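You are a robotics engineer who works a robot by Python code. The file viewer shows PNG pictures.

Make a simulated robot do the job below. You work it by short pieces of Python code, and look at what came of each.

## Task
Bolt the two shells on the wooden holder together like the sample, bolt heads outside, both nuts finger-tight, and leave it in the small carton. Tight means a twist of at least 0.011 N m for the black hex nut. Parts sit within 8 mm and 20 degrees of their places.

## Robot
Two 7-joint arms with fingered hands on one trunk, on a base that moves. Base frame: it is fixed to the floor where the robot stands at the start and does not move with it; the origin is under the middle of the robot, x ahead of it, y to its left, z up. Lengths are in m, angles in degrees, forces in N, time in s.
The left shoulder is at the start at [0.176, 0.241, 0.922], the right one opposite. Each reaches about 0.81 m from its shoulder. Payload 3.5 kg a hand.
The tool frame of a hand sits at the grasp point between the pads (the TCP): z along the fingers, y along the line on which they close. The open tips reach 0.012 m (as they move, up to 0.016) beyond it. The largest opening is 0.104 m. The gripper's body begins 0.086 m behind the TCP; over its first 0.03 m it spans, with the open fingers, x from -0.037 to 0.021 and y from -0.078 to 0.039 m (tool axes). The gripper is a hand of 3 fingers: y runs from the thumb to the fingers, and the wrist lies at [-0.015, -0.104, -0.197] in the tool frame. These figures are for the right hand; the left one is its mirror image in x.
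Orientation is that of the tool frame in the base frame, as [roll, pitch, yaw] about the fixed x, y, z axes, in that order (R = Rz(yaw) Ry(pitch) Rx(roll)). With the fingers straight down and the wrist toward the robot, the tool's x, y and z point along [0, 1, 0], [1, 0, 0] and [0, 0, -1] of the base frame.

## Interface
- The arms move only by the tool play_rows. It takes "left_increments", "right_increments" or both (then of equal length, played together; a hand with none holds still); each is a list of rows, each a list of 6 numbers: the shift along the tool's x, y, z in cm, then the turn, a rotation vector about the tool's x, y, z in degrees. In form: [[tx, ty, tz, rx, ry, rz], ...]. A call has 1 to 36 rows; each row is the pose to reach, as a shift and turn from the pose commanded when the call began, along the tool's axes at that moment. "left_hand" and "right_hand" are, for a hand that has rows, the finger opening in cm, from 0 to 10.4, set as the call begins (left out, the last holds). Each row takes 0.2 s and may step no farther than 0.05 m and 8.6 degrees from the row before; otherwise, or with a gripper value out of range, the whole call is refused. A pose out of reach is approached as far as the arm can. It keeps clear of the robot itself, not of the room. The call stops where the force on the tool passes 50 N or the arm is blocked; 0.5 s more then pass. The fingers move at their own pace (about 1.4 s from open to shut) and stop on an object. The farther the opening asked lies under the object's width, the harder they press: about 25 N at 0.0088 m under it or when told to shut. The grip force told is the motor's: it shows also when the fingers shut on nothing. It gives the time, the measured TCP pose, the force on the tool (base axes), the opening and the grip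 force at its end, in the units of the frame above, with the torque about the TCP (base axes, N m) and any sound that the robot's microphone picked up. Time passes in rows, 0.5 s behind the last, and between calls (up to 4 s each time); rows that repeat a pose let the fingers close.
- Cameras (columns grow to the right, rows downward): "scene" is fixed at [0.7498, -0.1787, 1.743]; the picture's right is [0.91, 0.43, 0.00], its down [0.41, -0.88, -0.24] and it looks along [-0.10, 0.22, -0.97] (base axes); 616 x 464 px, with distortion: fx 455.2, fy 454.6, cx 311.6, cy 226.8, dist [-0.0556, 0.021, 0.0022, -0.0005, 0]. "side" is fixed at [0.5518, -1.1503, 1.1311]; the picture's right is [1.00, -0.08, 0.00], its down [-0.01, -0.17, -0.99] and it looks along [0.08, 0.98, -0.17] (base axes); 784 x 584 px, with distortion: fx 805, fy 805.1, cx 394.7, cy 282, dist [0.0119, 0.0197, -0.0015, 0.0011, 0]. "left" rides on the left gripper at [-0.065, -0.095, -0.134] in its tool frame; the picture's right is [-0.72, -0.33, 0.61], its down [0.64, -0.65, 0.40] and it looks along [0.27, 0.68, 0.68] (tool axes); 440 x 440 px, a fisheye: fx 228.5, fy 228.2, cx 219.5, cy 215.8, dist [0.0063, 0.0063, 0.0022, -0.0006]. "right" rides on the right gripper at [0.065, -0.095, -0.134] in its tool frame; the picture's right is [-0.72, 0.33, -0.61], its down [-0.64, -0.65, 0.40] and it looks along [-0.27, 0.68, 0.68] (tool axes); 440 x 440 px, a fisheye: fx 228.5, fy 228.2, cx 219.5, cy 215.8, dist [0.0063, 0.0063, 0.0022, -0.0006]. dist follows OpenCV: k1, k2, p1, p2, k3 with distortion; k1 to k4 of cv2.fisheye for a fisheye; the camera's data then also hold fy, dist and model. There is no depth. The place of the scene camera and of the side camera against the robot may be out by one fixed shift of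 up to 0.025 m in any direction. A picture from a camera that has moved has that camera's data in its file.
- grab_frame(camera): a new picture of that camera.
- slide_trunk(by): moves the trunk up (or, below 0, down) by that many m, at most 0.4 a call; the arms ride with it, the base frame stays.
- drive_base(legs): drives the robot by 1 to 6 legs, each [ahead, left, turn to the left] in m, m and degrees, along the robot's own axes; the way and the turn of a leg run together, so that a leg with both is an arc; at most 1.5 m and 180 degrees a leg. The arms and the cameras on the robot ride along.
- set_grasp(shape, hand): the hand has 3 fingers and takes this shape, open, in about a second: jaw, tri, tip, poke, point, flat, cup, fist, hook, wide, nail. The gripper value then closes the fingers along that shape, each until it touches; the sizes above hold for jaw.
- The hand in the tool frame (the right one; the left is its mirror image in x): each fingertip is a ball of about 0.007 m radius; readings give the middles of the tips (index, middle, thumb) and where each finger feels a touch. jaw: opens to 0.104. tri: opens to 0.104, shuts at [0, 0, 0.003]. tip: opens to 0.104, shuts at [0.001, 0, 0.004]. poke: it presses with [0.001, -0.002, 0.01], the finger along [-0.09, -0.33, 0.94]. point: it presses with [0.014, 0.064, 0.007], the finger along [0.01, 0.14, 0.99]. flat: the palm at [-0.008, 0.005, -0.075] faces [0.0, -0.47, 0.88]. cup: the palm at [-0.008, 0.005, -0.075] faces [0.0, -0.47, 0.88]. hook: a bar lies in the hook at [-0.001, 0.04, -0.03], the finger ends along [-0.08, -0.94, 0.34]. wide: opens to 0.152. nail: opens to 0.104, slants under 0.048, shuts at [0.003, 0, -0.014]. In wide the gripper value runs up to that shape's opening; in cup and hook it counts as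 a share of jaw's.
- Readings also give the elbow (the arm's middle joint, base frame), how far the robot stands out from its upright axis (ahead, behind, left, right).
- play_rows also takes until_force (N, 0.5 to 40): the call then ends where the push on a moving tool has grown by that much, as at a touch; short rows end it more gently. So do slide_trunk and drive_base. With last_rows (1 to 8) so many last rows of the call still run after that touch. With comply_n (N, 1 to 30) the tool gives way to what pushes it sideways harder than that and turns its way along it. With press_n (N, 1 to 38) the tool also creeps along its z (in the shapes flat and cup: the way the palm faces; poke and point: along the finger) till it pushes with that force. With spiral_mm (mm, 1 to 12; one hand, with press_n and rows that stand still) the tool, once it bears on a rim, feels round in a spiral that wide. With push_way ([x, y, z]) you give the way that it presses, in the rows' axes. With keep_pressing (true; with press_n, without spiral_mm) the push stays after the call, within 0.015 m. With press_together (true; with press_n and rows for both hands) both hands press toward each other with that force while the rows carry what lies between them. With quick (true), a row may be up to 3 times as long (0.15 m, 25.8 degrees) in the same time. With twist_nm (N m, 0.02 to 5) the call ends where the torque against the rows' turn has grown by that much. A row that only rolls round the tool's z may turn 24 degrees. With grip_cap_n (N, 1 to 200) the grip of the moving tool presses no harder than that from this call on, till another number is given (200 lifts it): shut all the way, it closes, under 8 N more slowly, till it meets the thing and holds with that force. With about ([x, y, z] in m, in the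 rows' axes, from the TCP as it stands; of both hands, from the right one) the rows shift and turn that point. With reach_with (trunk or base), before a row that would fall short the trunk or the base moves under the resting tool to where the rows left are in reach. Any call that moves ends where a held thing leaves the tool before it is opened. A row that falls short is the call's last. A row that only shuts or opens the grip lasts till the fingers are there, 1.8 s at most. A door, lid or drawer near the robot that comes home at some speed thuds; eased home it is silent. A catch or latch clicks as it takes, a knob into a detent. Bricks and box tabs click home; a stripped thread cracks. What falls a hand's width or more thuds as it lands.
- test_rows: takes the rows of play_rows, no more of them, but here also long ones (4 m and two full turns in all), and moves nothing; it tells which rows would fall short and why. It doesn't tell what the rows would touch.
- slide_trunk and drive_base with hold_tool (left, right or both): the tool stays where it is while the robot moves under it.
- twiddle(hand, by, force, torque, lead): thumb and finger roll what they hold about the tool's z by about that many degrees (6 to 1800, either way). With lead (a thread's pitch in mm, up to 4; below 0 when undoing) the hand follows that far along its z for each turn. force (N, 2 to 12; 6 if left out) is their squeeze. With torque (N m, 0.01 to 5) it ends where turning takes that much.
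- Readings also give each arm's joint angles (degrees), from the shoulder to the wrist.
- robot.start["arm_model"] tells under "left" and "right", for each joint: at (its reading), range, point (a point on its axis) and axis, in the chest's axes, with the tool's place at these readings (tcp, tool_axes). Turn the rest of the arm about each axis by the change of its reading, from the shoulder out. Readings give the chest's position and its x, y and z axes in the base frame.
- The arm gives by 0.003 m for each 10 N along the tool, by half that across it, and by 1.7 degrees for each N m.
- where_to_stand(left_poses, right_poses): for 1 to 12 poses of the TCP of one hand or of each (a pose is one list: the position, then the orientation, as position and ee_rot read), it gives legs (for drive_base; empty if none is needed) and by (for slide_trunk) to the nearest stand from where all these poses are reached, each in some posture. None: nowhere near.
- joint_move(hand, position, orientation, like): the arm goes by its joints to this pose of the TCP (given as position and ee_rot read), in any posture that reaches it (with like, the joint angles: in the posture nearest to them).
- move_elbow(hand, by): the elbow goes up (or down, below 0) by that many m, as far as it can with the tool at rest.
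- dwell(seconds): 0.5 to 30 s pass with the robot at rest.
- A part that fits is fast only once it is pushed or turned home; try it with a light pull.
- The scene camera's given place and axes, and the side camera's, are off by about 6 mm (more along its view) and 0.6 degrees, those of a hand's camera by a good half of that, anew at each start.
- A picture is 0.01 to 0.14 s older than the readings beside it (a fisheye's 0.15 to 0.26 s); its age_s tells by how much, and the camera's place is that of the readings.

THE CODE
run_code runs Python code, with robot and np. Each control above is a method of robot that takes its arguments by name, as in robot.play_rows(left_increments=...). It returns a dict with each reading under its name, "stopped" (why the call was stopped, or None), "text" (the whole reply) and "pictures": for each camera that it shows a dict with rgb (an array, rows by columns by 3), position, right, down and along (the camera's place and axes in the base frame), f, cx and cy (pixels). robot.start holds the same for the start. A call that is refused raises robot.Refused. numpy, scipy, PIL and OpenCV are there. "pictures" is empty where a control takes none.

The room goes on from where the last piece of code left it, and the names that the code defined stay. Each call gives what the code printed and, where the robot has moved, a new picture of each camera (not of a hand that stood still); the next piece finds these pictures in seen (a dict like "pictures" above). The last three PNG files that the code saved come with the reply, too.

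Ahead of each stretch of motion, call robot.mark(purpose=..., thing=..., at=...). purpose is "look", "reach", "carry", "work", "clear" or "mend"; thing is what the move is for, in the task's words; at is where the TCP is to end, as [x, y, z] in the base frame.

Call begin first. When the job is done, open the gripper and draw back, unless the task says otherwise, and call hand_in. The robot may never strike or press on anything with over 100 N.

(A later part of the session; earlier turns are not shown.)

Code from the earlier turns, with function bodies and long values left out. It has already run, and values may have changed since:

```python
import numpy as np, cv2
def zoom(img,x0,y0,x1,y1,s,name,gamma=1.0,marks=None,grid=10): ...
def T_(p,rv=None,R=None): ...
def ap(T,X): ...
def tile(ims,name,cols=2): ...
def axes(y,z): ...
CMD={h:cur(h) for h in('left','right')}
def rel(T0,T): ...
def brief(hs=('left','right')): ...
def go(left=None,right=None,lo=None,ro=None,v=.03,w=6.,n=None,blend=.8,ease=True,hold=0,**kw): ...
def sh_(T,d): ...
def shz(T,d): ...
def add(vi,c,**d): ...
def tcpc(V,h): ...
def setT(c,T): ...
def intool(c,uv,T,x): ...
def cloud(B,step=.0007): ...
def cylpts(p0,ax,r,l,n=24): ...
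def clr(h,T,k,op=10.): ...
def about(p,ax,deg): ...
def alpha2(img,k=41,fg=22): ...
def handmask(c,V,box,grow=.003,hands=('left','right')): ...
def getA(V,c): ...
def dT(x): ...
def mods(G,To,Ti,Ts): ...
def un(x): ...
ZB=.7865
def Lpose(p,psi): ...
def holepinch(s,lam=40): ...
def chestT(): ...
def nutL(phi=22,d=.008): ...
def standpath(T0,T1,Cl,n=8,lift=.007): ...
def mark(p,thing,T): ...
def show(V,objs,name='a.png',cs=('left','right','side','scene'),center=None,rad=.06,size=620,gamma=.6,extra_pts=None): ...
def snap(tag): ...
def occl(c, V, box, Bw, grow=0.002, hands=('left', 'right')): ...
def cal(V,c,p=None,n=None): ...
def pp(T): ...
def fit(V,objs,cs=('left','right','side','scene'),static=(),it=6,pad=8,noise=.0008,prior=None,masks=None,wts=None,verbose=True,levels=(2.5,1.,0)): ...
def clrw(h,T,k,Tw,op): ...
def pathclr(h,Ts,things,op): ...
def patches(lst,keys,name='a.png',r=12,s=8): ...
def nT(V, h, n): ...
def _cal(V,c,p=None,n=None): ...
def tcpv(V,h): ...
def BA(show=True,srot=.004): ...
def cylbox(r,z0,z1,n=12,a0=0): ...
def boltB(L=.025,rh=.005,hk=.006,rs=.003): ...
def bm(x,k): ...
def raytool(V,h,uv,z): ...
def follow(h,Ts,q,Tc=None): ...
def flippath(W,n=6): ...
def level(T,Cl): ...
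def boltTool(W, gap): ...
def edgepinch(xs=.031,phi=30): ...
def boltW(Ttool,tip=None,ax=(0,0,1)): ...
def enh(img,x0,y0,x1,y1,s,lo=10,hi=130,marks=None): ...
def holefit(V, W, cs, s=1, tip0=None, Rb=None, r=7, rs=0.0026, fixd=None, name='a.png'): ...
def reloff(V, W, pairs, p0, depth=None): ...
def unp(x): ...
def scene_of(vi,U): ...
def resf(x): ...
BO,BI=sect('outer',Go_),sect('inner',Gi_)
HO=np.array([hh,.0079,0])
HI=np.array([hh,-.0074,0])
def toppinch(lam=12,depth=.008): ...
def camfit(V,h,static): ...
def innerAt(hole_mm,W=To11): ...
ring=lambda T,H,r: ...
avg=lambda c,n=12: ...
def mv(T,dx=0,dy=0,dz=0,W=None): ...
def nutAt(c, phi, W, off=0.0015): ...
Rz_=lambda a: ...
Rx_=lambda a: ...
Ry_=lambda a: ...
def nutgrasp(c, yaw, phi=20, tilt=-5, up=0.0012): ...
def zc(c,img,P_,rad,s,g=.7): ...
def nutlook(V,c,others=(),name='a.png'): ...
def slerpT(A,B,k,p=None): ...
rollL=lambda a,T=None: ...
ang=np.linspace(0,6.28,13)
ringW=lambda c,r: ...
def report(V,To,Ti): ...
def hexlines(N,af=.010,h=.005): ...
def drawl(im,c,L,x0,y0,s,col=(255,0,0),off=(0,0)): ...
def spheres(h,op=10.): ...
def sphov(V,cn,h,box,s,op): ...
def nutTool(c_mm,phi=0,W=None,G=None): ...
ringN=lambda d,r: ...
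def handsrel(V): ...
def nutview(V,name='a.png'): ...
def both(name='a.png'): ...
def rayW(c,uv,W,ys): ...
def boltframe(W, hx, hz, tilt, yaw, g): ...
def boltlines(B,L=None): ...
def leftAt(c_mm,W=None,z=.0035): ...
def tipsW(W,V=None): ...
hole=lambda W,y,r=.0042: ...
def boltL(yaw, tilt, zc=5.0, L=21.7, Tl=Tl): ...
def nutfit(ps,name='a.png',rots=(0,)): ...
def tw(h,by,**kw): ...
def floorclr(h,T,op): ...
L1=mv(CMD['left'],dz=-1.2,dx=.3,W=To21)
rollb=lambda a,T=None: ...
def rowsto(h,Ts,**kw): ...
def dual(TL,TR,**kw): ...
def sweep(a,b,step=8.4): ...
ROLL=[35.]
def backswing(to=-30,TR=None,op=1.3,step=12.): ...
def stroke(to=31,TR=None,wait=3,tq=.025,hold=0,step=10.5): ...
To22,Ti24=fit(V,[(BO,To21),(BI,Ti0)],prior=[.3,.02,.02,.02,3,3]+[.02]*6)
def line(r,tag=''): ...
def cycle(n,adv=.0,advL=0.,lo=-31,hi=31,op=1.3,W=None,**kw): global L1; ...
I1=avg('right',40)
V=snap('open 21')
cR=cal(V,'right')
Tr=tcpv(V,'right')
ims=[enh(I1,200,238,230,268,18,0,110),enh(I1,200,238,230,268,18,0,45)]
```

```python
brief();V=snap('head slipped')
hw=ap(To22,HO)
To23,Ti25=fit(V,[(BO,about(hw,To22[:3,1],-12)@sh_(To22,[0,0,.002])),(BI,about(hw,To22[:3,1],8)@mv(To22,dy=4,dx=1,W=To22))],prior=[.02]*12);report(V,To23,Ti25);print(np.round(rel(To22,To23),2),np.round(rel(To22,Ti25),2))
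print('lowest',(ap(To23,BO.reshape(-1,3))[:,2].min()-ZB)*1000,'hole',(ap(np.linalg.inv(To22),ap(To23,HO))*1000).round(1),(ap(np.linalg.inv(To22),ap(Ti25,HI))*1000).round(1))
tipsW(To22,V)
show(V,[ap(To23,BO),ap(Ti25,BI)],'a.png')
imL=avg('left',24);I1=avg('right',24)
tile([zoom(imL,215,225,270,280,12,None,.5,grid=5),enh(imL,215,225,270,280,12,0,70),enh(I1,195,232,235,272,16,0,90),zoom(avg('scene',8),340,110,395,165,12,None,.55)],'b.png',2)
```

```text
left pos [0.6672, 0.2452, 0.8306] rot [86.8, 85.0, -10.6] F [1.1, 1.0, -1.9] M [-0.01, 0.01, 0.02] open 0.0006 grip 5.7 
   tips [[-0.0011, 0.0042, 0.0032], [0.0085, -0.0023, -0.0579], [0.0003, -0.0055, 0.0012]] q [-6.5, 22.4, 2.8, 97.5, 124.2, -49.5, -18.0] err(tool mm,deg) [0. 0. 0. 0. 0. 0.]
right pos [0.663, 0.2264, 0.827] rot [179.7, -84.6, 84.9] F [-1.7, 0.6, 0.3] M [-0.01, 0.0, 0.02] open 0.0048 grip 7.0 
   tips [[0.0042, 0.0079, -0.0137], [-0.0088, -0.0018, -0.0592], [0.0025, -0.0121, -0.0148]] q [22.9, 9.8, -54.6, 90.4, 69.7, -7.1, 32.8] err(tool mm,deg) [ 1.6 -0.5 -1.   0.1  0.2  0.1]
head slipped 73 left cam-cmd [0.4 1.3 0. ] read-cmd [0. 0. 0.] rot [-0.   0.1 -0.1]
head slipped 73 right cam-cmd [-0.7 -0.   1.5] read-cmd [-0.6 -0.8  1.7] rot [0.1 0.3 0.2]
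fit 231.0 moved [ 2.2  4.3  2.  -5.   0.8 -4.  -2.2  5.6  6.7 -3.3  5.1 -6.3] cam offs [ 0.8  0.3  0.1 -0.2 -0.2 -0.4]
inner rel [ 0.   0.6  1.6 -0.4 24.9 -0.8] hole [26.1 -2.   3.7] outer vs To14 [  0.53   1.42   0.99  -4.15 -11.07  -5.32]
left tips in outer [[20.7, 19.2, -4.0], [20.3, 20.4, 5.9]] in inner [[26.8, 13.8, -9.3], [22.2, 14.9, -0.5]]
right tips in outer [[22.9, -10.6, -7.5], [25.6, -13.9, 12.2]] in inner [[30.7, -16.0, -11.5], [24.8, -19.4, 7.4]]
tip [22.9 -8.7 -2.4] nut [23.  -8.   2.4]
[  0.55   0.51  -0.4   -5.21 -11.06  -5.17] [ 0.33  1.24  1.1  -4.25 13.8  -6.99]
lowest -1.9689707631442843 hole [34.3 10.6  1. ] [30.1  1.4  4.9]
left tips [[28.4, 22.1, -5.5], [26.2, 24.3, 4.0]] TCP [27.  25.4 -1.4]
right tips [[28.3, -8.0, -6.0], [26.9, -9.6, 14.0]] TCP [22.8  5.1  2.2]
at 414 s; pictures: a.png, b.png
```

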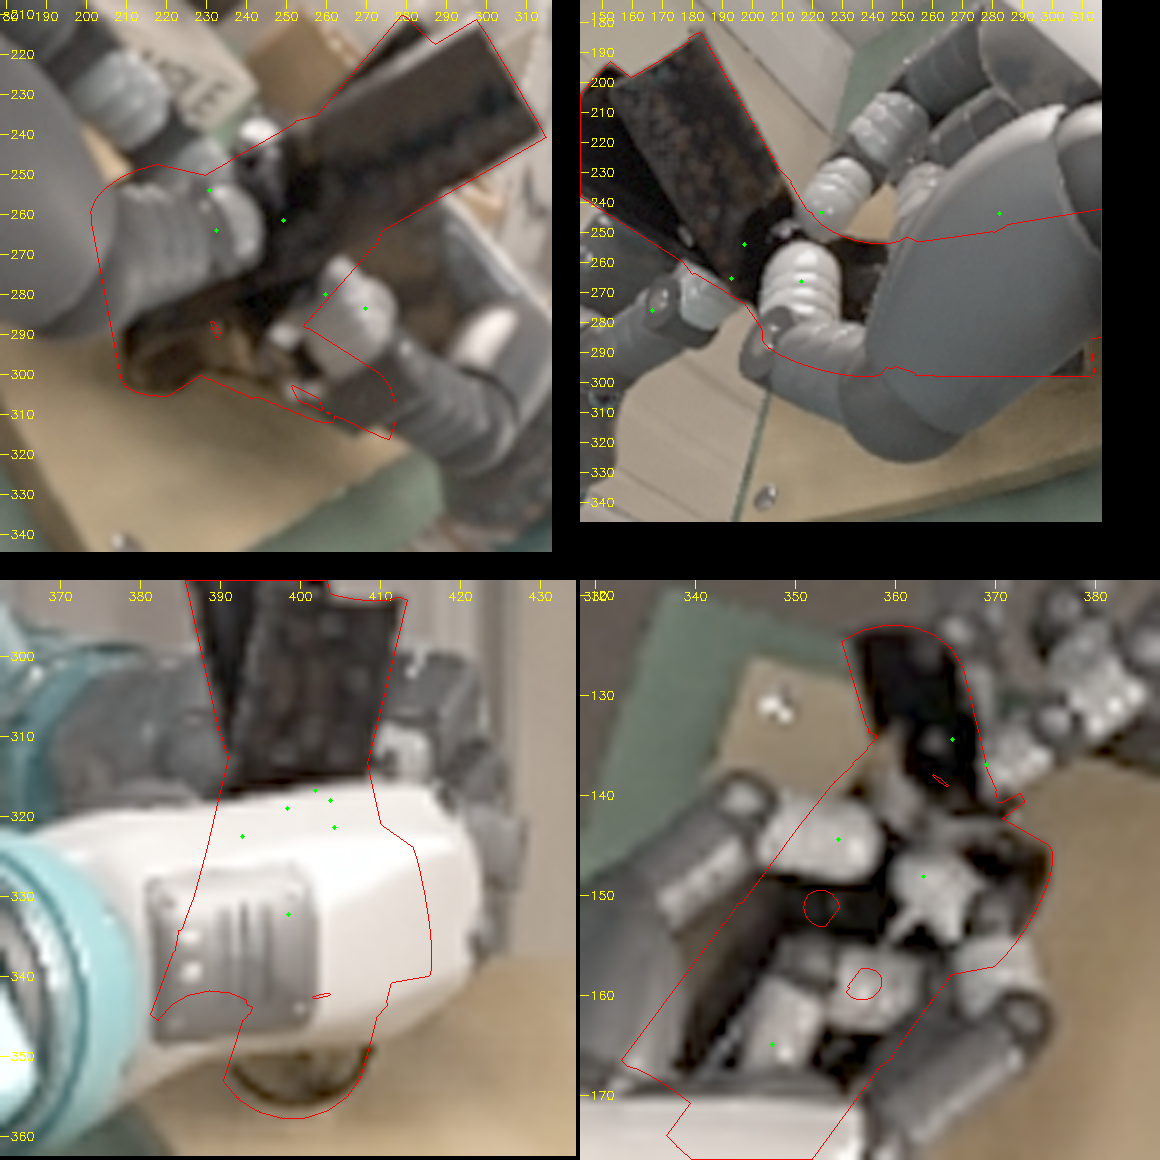

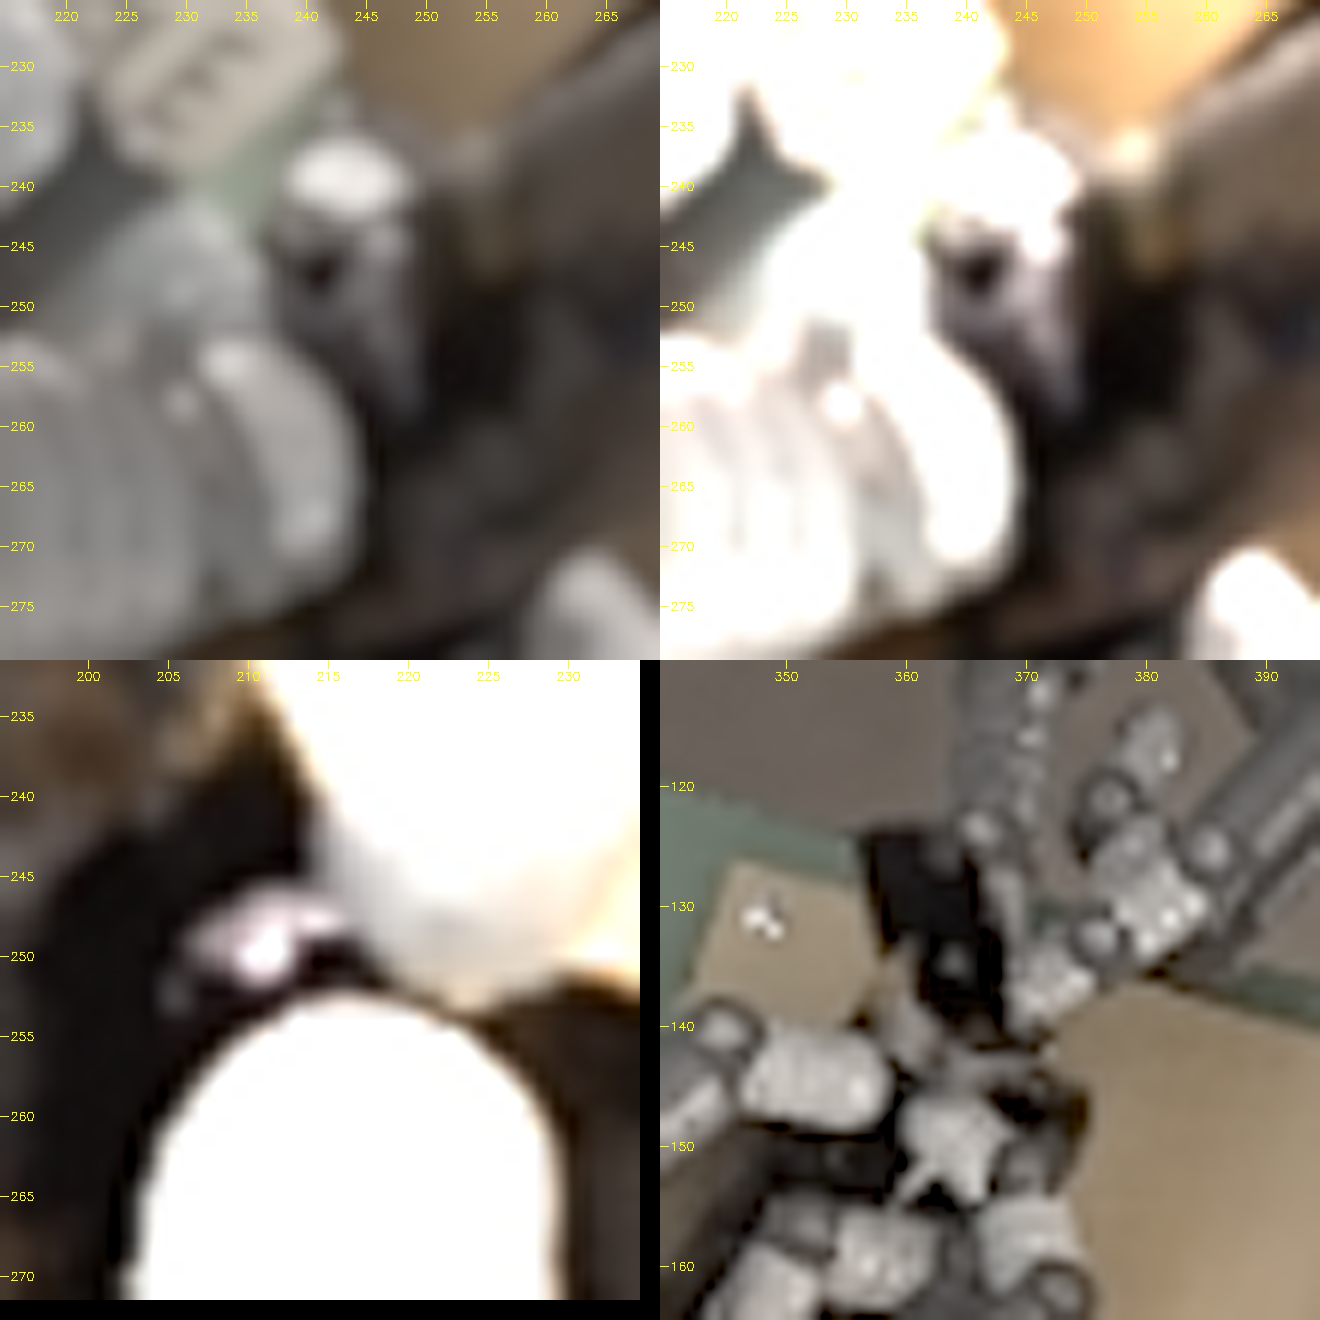

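```python
c=cal(V,'left');Tl=tcpv(V,'left');Tr=tcpv(V,'right')
nutw=ap(Tr,np.array([5.8,-2,-6.5])/1000);print('nut in To22',(ap(np.linalg.inv(To22),nutw)*1000).round(1))
ims=[]
for (hx,hy,hz) in[(37,14,0),(37,17,0),(39,15,-2)]:
    hp=ap(To22,np.array([hx,hy,hz])/1000);z=nutw-hp;d=np.linalg.norm(z);z/=d
    B=T_(hp+.003*z,R=axes(To22[:3,2],z));print(d,'head in outer',(ap(np.linalg.inv(To23),hp)*1000).round(1),'in left',(ap(np.linalg.inv(Tl),hp)*1000).round(1))
    ims.append(drawl(drawl(enh(imL,225,230,265,270,16,0,110),c,boltlines(B),225,230,16),c,[hole(To23,.0089)],225,230,16,(0,255,0)))
ims.append(enh(imL,225,230,265,270,16,0,110))
tile(ims,'a.png',2)
```

```text
nut in To22 [29.2 -0.8  4. ]
0.01722221323100105 head in outer [30.9 11.6 -1.1] in left [-10.   -0.4  11.5]
0.01986398020119121 head in outer [30.6 14.5 -0.8] in left [-10.   -0.5   8.5]
0.019557247862942467 head in outer [32.3 12.9 -3.3] in left [-11.8   1.7  10.5]
at 414 s; pictures: a.png
```

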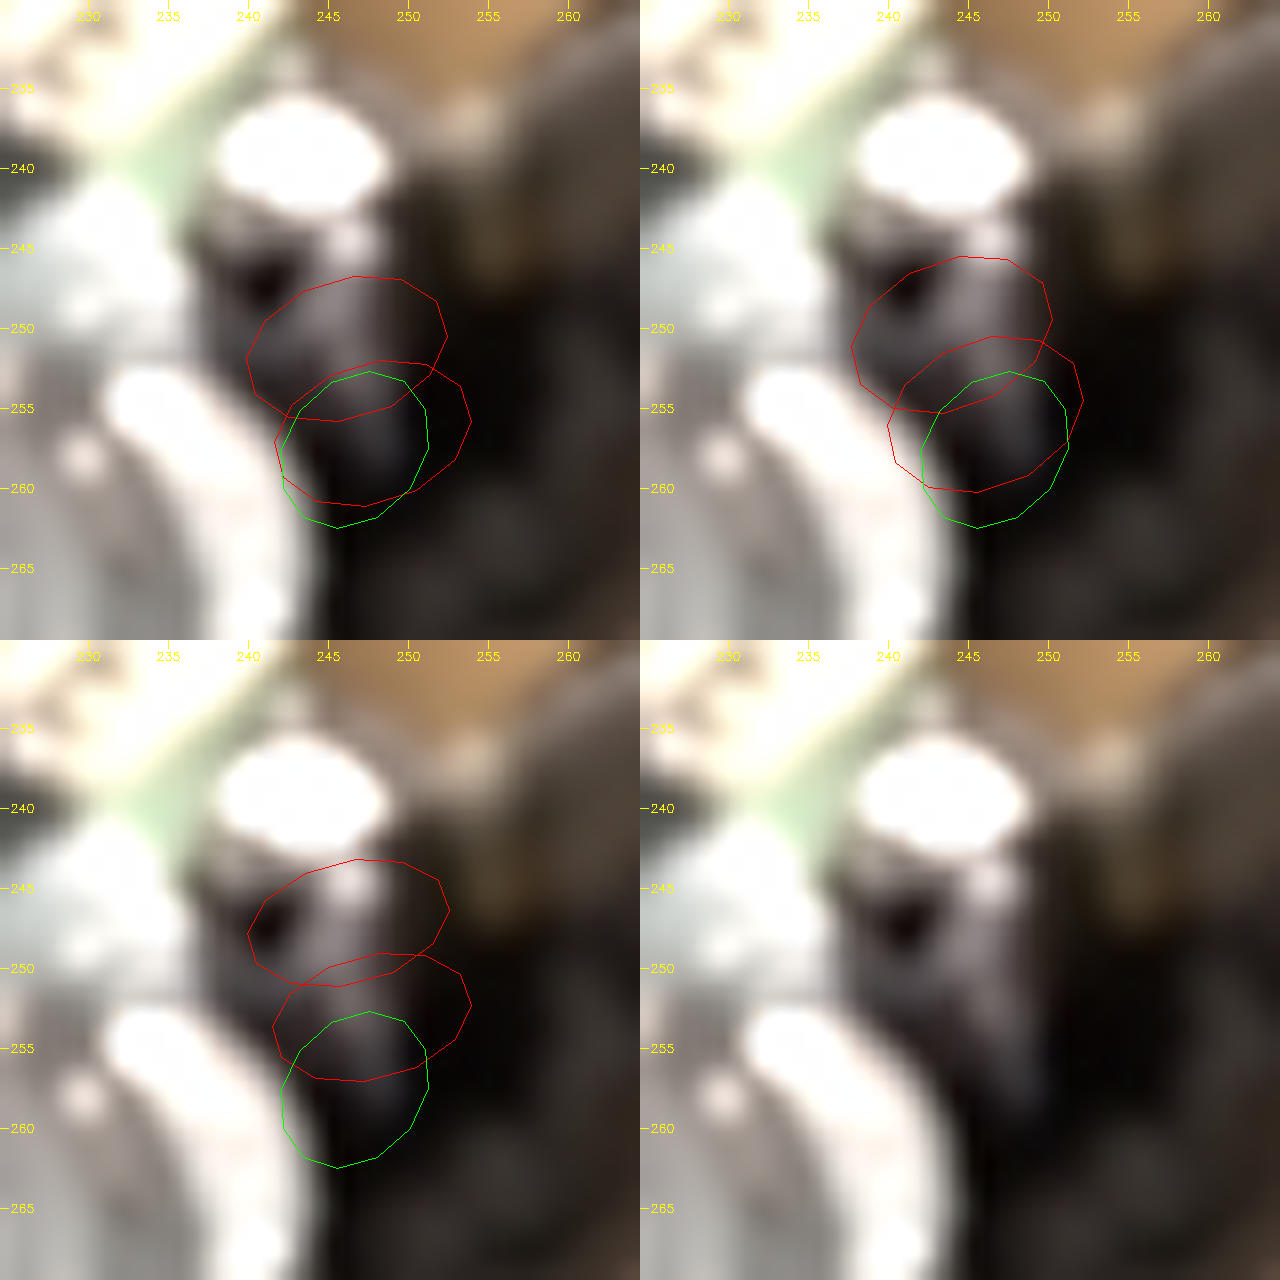

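```python
T1=mv(CMD['left'],dx=-3,dy=.5,W=To22)
mark('mend','bolt',T1)
r=go(left=T1,n=3,ease=False)
T2=mv(L1,dy=1.,dx=.5,W=To22)
r=go(left=T2,lo=1.4,n=4,hold=2,ease=False);ROLL[0]=0
brief(['right']);V=snap('settled')
both('b.png')
```

```text
t 414.9
  + right_touch : [[0.0039, 0.0039, -0.0085], None, [0.0041, -0.0062, -0.0086]]
  + left joints allow a turn about the tool's z of : [90.0, -200.0]
left pos [0.6672, 0.2445, 0.8274] rot [89.6, 85.0, -7.8] F [0.0, -0.6, -0.3] M [-0.01, 0.0, -0.03] open 0.0 grip 9.2 
   tips [[-0.0022, 0.0031, 0.0027], [0.0093, -0.0034, -0.0586], [0.0003, -0.0055, 0.0012]] q [-6.3, 22.3, 2.7, 96.9, 124.2, -49.9, -18.4] err(tool mm,deg) [0.2 0.1 1.2 0.  0.2 0. ]
t 416.5
  + left_mean force : [-0.06, 0.82, -0.17]
  + left_touch : [[-0.0005, 0.0099, 0.01], None, None]
  + right_mean force : [0.24, -1.12, 0.07]
  + right_touch : [[0.0034, 0.0047, -0.0089], None, [0.0033, -0.006, -0.0087]]
  + left joints allow a turn about the tool's z of : [100.0, -200.0]
left pos [0.6686, 0.2444, 0.8319] rot [123.3, 89.3, 25.9] F [-0.3, 0.9, -0.7] M [-0.02, -0.03, 0.0] open 0.015 grip 0.2 
   tips [[-0.0004, 0.0138, 0.0036], [0.0085, -0.0038, -0.0467], [-0.0005, -0.0148, 0.0028]] q [-7.2, 25.2, 1.1, 100.2, 122.1, -45.7, -11.3] err(tool mm,deg) [ 0.2  0.6 -0.6 -0.1 -0.   0.2]
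right pos [0.6632, 0.2264, 0.827] rot [179.7, -84.6, 84.9] F [1.0, 0.0, 0.2] M [0.0, -0.01, 0.02] open 0.0055 grip 2.8 
   tips [[0.0027, 0.0088, -0.0141], [-0.009, -0.0039, -0.0542], [0.0021, -0.0095, -0.0156]] q [23.0, 9.9, -54.7, 90.3, 69.9, -7.1, 32.8] err(tool mm,deg) [ 1.6 -0.3 -1.   0.1  0.2  0.1]
settled 74 left cam-cmd [0.7 0.6 0.2] read-cmd [ 0.7  0.5 -0.1] rot [-0.1 -0.1  0.2]
settled 74 right cam-cmd [-0.8 -1.2  2.8] read-cmd [-0.4 -0.8  1.7] rot [0.1 0.1 0.1]
at 416 s; pictures: scene, left, side, b.png
```

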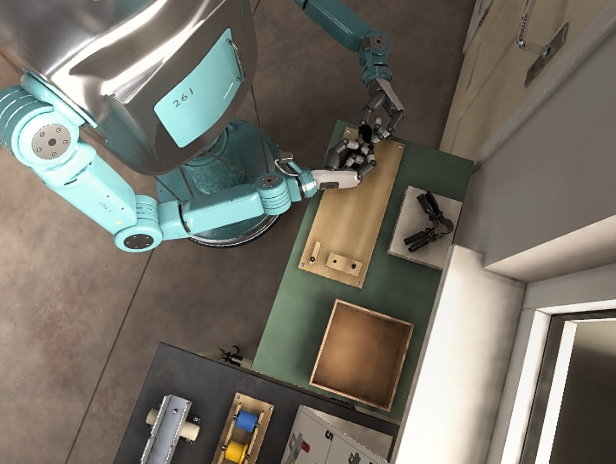

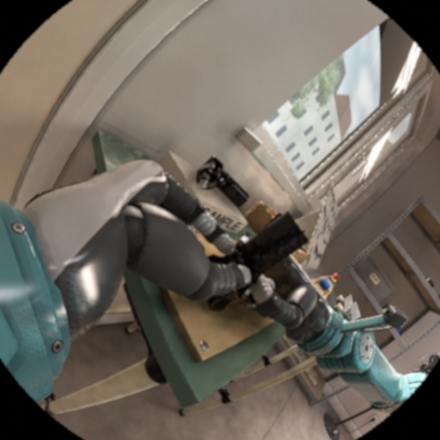

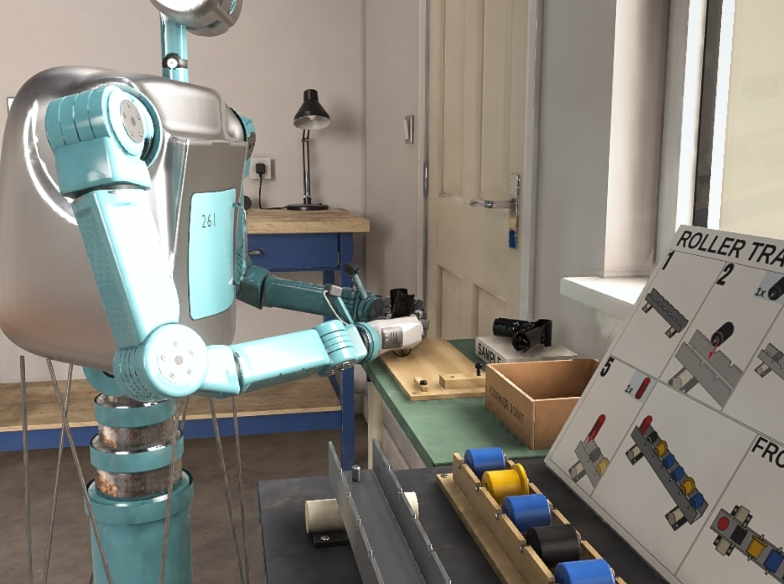

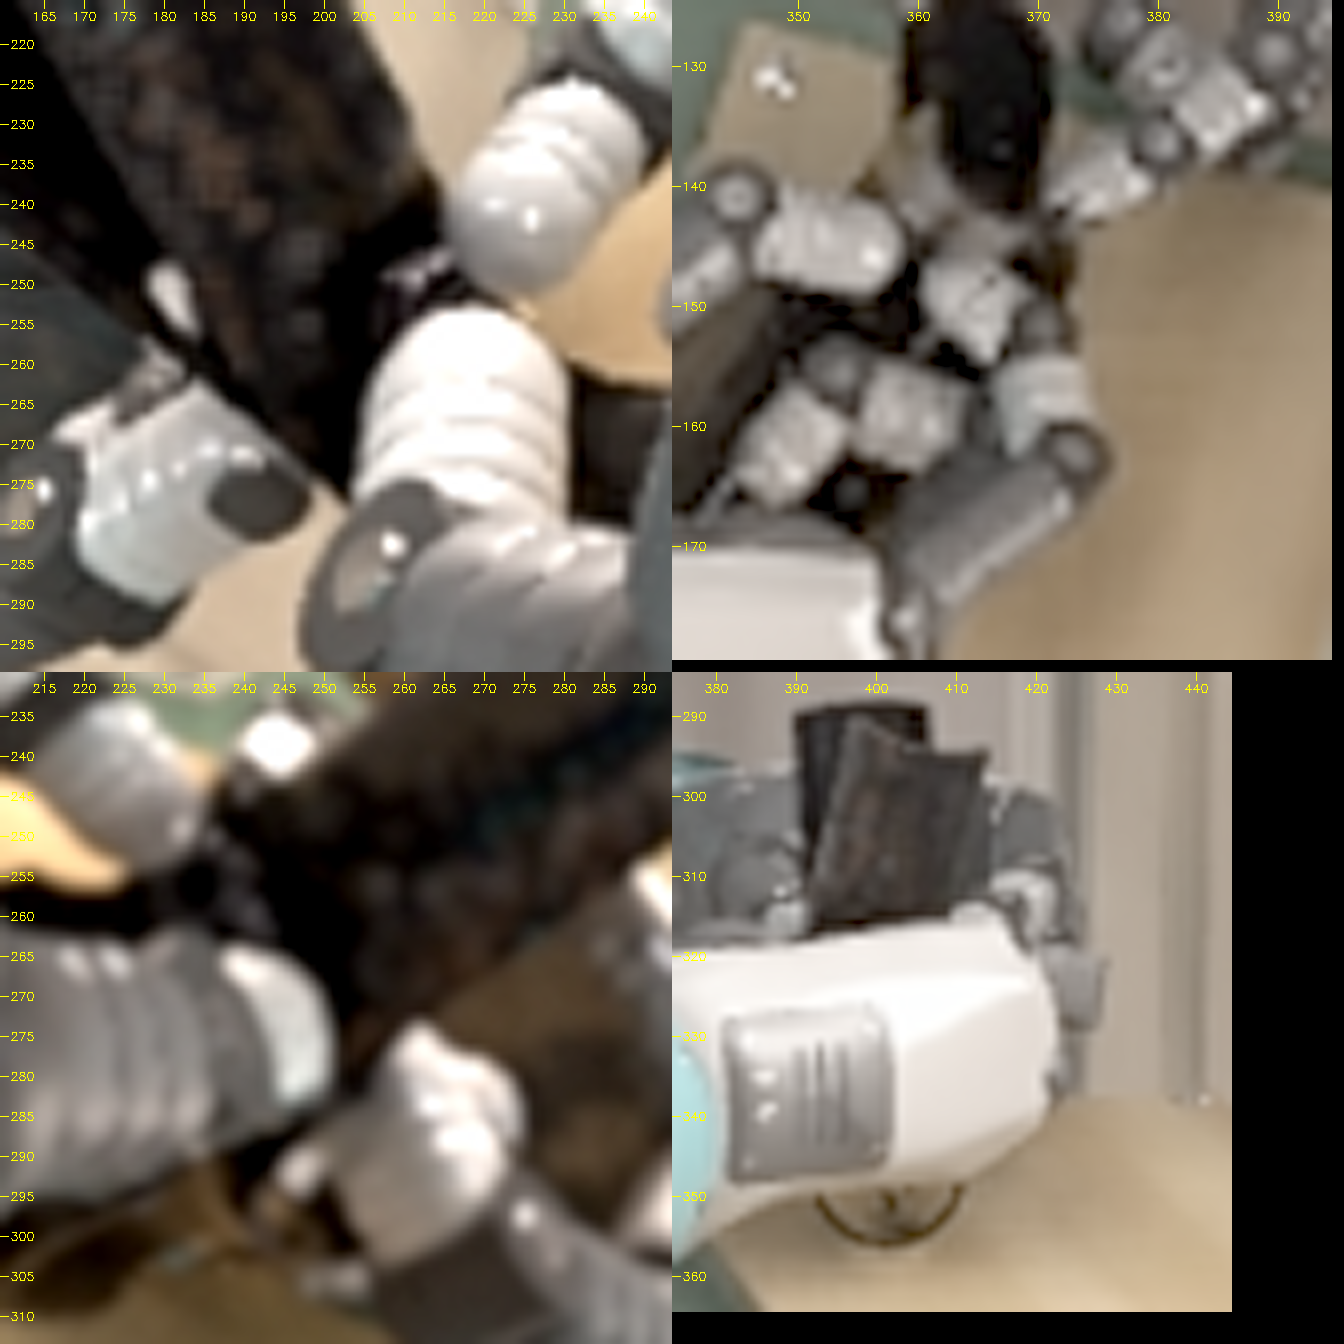

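```python
To24,Ti26=fit(V,[(BO,slerpT(To22,To23,.4)),(BI,Ti25)],prior=[.02]*12);report(V,To24,Ti26);print(np.round(rel(To22,To24),2),np.round(rel(To22,Ti26),2))
c=cal(V,'left');Tl=tcpv(V,'left');Tr=tcpv(V,'right');imL=avg('left',30)
nutw=ap(Tr,np.array([3.6,-.7,-6.8])/1000);print('nut in To24',(ap(np.linalg.inv(To24),nutw)*1000).round(1))
ims=[]
for p in[(-2.5,1,6),(-3.5,1,4.5),(-2,2,7.5)]:
    hp=ap(Tl,np.array(p)/1000);z=nutw-hp;d=np.linalg.norm(z);z/=d
    B=T_(hp+.003*z,R=axes(To22[:3,2],z));print('L',d*1000-5.5,'head in outer',(ap(np.linalg.inv(To24),hp)*1000).round(1))
    ims.append(drawl(drawl(enh(imL,220,238,256,274,17,0,70),c,boltlines(B),220,238,17),c,[hole(To24,.0089)],220,238,17,(0,255,0)))
ims.append(enh(imL,220,238,256,274,17,0,70))
tile(ims,'a.png',2)
```

```text
fit 199.1 moved [-0.8  4.8  1.5  0.1  1.3 -1.5 -0.8 -2.4 -0.   2.6  2.1  0.6] cam offs [ 1.3  0.1  0.2 -0.9 -0.  -1.3]
inner rel [ 0.1  0.2  1.4  0.1 19.  -2.7] hole [28.1 -6.4  4.2] outer vs To14 [ 0.16  1.63  1.4  -0.84 -3.   -3.9 ]
left tips in outer [[25.5, 14.5, -17.9], [27.0, 15.0, 10.7]] in inner [[32.5, 13.4, -22.0], [24.6, 13.9, 5.5]]
right tips in outer [[26.2, -14.9, -8.1], [27.0, -17.3, 10.1]] in inner [[31.4, -16.0, -12.2], [26.3, -18.4, 5.3]]
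tip [ 27.9 -13.   -4.9] nut [ 26.4 -11.1   2.4]
[ 0.18  0.73  0.   -1.9  -2.97 -3.83] [ 0.26  1.    1.35 -1.06 16.01 -6.8 ]
nut in To24 [26.4 -8.   1.7]
L 15.875297027063297 head in outer [28.4 12.1 -5.2]
L 17.4578082162998 head in outer [29.3 13.7 -5.3]
L 14.778646660466478 head in outer [27.9 10.6 -6.2]
at 416 s; pictures: a.png
```

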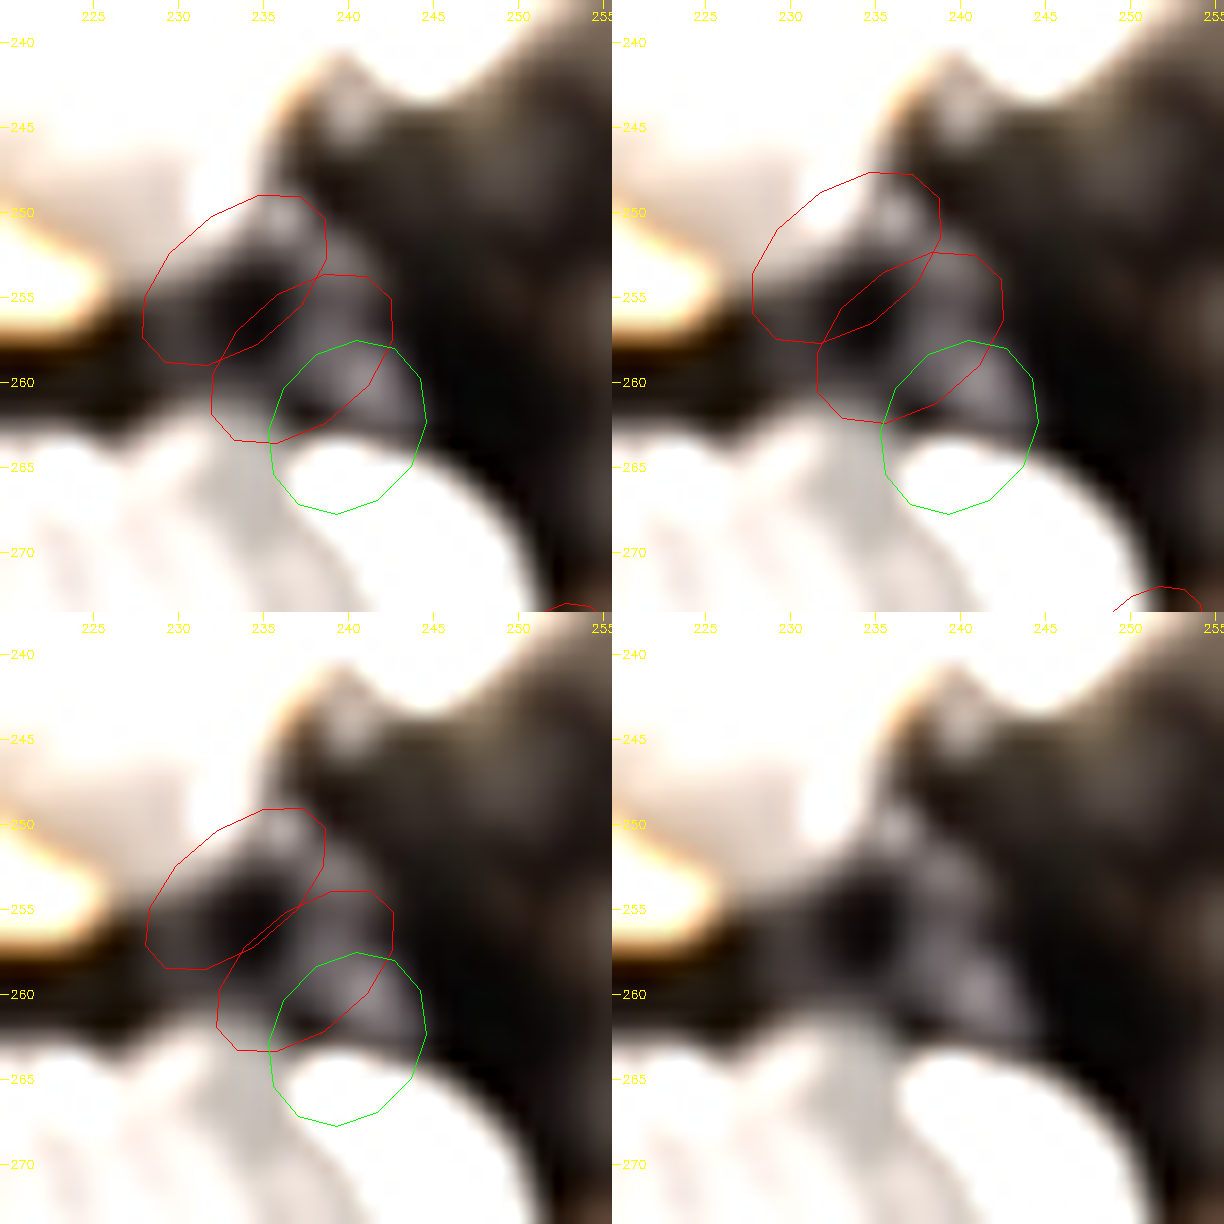

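```python
L1=shz(CMD['left'],[-.0015,0,0]);HEAD=np.array([-.7,-.3,6.])/1000
a=np.linalg.inv(tcpv(V,'left'))[:3,:3]@(nutw-ap(tcpv(V,'left'),np.array([-2.3,0,6])/1000));a/=np.linalg.norm(a);print(a)
AX=np.array([.08,-.15,1.]);AX/=np.linalg.norm(AX)
mark('reach','bolt',rollb(-12))
r=rowsto('left',[rollb(a) for a in(-5,-12,-12,-12,-12,-12)],left_hand=0,grip_cap_n=9);ROLL[0]=-12;line(r)
brief();I1=avg('right',16)
both('b.png')
```

```text
[ 0.16543152 -0.28639702  0.94372091]
t 418.1
  + left_mean force : [-0.95, 1.77, 0.02]
  + left_touch : [[-0.0019, 0.0029, 0.0027], None, [-0.0022, -0.0129, 0.0089]]
  + right_mean force : [1.2, -1.83, 0.07]
  + right_touch : [[0.0037, 0.004, -0.0093], None, [0.0022, -0.0054, -0.0093]]
  + left joints allow a turn about the tool's z of : [120.0, -190.0]
 418.1 FL [-0.95, 1.77, 0.02] FR [1.2, -1.83, 0.07] g 9.6 7.1 L [[-2, 3, 3], None, [-2, -13, 9]] R [[4, 4, -9], None, [2, -5, -9]]
left pos [0.668, 0.2426, 0.8343] rot [-101.5, 78.4, 162.0] F [-1.3, 2.1, 0.3] M [-0.04, 0.0, -0.07] open 0.0097 grip 9.6 
   tips [[-0.0015, 0.0077, 0.0025], [0.0079, -0.0028, -0.0575], [-0.0003, -0.013, 0.0037]] q [-9.3, 34.6, -3.9, 107.6, 115.5, -34.7, 8.6] err(tool mm,deg) [-0.7  0.3  1.3 -0.   0.   0.1]
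right pos [0.6635, 0.2259, 0.8272] rot [179.7, -84.6, 84.9] F [1.8, -1.3, -0.3] M [0.04, 0.01, 0.06] open 0.0056 grip 7.1 
   tips [[0.0027, 0.0088, -0.0141], [-0.0089, -0.0032, -0.0572], [0.0022, -0.0117, -0.0159]] q [23.1, 10.0, -54.8, 90.3, 70.1, -7.0, 32.8] err(tool mm,deg) [ 1.8  0.  -1.5  0.1  0.2  0.1]
at 418 s; pictures: scene, left, side, b.png
```

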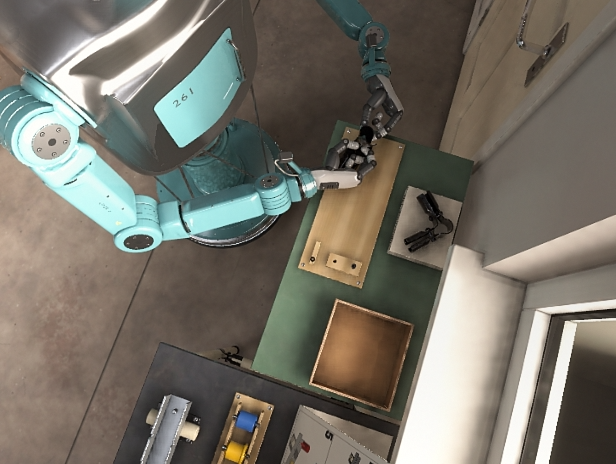

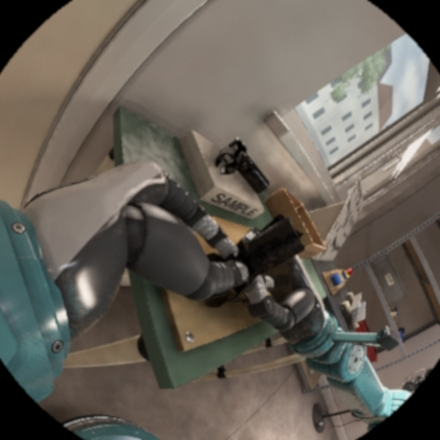

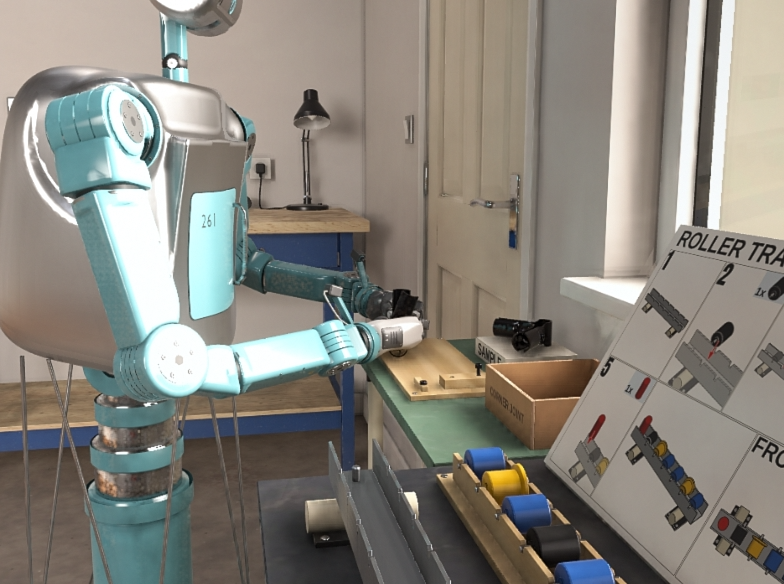

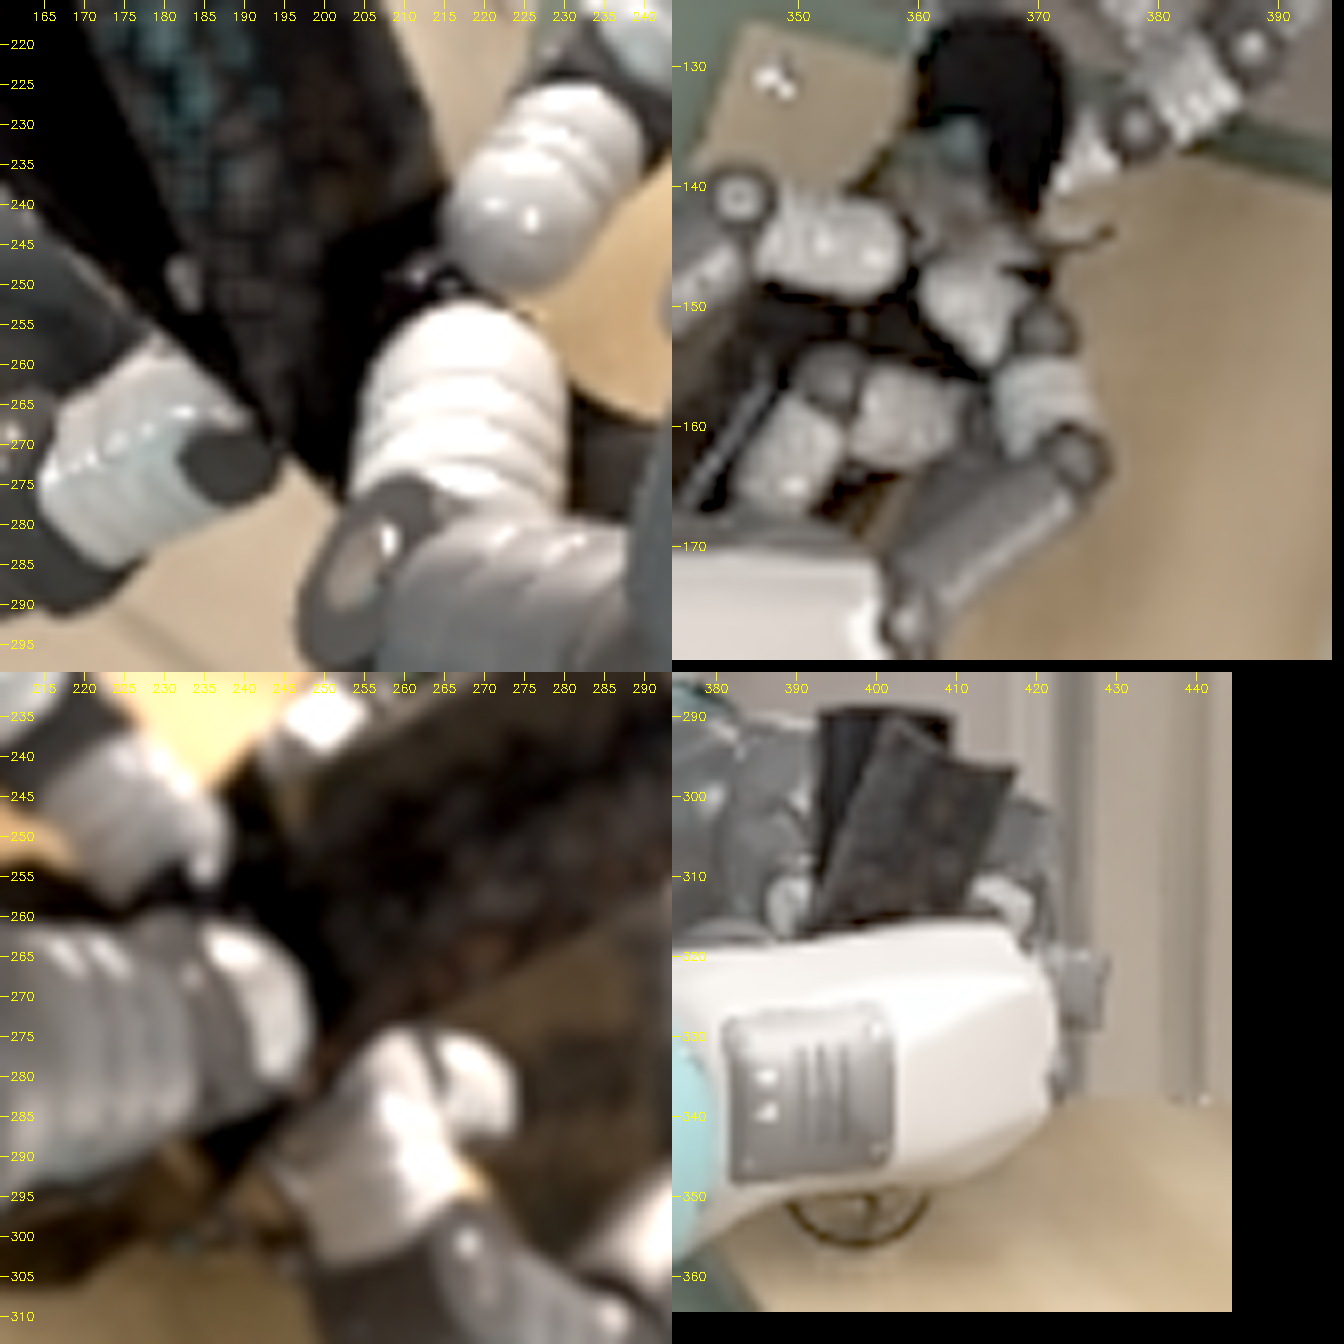

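```python
V=snap('thumb on edge')
To25,Ti27=fit(V,[(BO,To22),(BI,about(ap(To24,HO),To24[:3,1],6)@Ti26)],prior=[.3,.02,.02,.02,1,1]+[.02]*6);report(V,To25,Ti27);print(np.round(rel(To22,To25),2),np.round(rel(To22,Ti27),2))
for xs in(.06,.07,.082):
    print(xs,'inner edges in outer',(ap(np.linalg.inv(To25),ap(Ti27,[[xs,-.0037,-.0147],[xs,-.0037,.0147],[xs,-.015,0]]))*1000).round(1).tolist())
print('lying end',(ap(np.linalg.inv(To25),ap(Ti27,[[.0037,-.082,-.0147],[.0037,-.082,.0147],[.0037,-.04,-.0147],[.0037,-.04,.0147]]))*1000).round(1).tolist())
show(V,[ap(To25,BO),ap(Ti27,BI)],'a.png')
```

```text
thumb on edge 75 left cam-cmd [-1.4  0.9  0.2] read-cmd [ 0.3 -1.3  0.6] rot [-0.   0.1  0.1]
thumb on edge 75 right cam-cmd [-0.6 -1.7  3. ] read-cmd [-0.1 -1.3  1.9] rot [0.1 0.2 0.1]
fit 180.0 moved [ 0.7  0.2  1.5 -1.6  0.2 -0.1 -0.7  1.9 -2.3 -1.2  0.1 -0.7] cam offs [ 1.4 -0.2  0.3 -1.   0.3 -2. ]
inner rel [ 0.2  1.2  1.3 -0.7 22.2 -7. ] hole [27.7  0.9  2.5] outer vs To14 [ 0.05  0.92  1.5  -0.74  0.11 -0.11]
left tips in outer [[29.5, 20.8, -9.3], [32.5, 19.0, 11.2]] in inner [[32.4, 13.0, -10.5], [27.7, 10.9, 9.6]]
right tips in outer [[26.2, -9.7, -7.8], [25.9, -12.4, 12.6]] in inner [[32.4, -17.7, -10.0], [24.9, -21.2, 8.9]]
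tip [28.8 -7.9 -2.5] nut [26.  -5.8  2.7]
[ 0.07  0.02  0.12 -1.8   0.18 -0.07] [ 0.29  1.23  1.38 -2.51 22.22 -7.42]
0.06 inner edges in outer [[51.3, 0.9, -23.0], [62.4, 0.6, 4.2], [55.6, -10.4, -9.0]]
0.07 inner edges in outer [[60.5, -0.3, -26.7], [71.6, -0.6, 0.5], [64.7, -11.7, -12.7]]
0.082 inner edges in outer [[71.6, -1.7, -31.2], [82.6, -2.1, -4.0], [75.8, -13.1, -17.2]]
lying end [[-9.5, -70.0, 0.9], [1.6, -70.3, 28.2], [-4.6, -28.3, -0.6], [6.5, -28.6, 26.7]]
at 418 s; pictures: a.png
```

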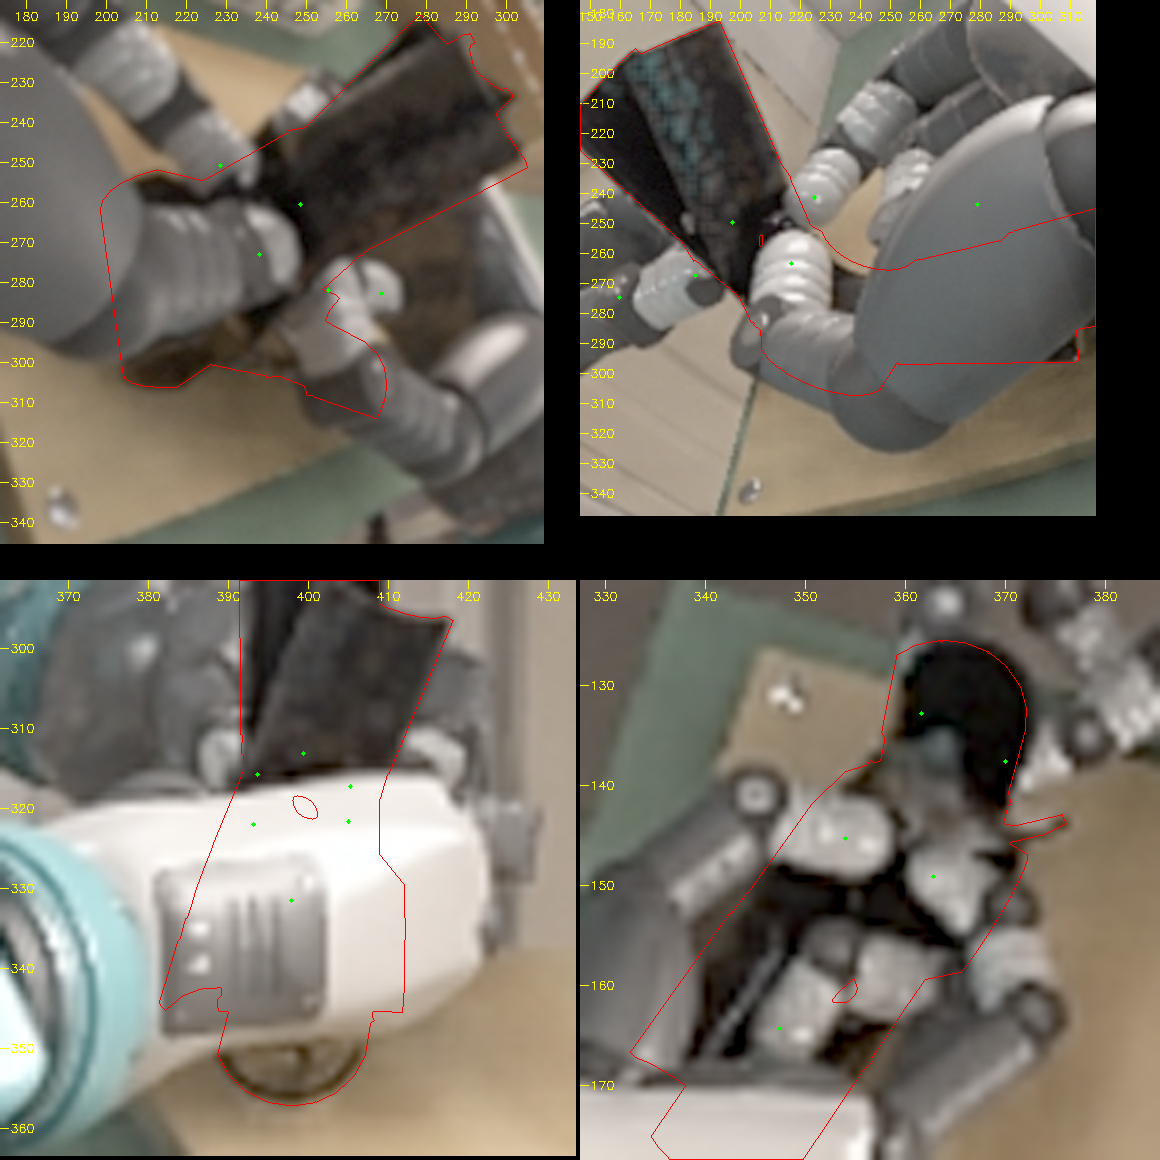

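```python
L1=shz(L1,[.0005,-.001,-.001])
I0=avg('right',16)
mark('work','bolt',rollb(16))
r=rowsto('left',[rollb(a) for a in (-12,-10,-6,-2,2,6,10,14,16,16,16)],twist_nm=.02);ROLL[0]=16 if not r['stopped'] else rel(L1,CMD['left'])[5];line(r);print(ROLL)
brief();I1=avg('right',16)
tile([enh(i,200,238,230,268,18,0,90) for i in(I0,I1)],'a.png',2)
both('b.png')
```

```text
t 420.8
  + left_mean force : [0.57, 1.22, -0.73]
  + left_touch : [[-0.003, 0.0033, 0.0029], None, [-0.0029, -0.0055, 0.0033]]
  + right_mean force : [-0.73, -0.93, 0.22]
  + right_touch : [[0.0031, 0.0045, -0.0085], None, [0.0048, -0.007, -0.0076]]
  + left joints allow a turn about the tool's z of : [70.0, -200.0]
 420.8 FL [0.57, 1.22, -0.73] FR [-0.73, -0.93, 0.22] g 4.2 3.6 L [[-3, 3, 3], None, [-3, -6, 3]] R [[3, 4, -8], None, [5, -7, -8]]
[16]
left pos [0.6665, 0.2456, 0.8326] rot [83.8, 73.5, -15.2] F [-0.2, 1.2, -0.8] M [-0.01, 0.02, -0.03] open 0.0082 grip 4.2 
   tips [[-0.0008, 0.0085, 0.004], [0.008, -0.0037, -0.0567], [0.0, -0.0125, 0.0034]] q [-2.4, 17.2, 5.9, 89.9, 127.8, -60.9, -31.3] err(tool mm,deg) [ 0.  -1.  -0.5  0.1 -0.   0.3]
right pos [0.663, 0.2262, 0.8272] rot [179.7, -84.6, 84.9] F [-1.0, -1.1, -0.5] M [-0.03, 0.0, 0.01] open 0.0052 grip 3.6 
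   tips [[0.0034, 0.0081, -0.0138], [-0.0084, -0.0024, -0.0562], [0.0022, -0.0105, -0.0158]] q [23.0, 10.0, -54.8, 90.4, 69.9, -7.0, 32.8] err(tool mm,deg) [ 1.8 -0.5 -1.3  0.1  0.2  0.1]
at 421 s; pictures: scene, left, side, a.png, b.png
```

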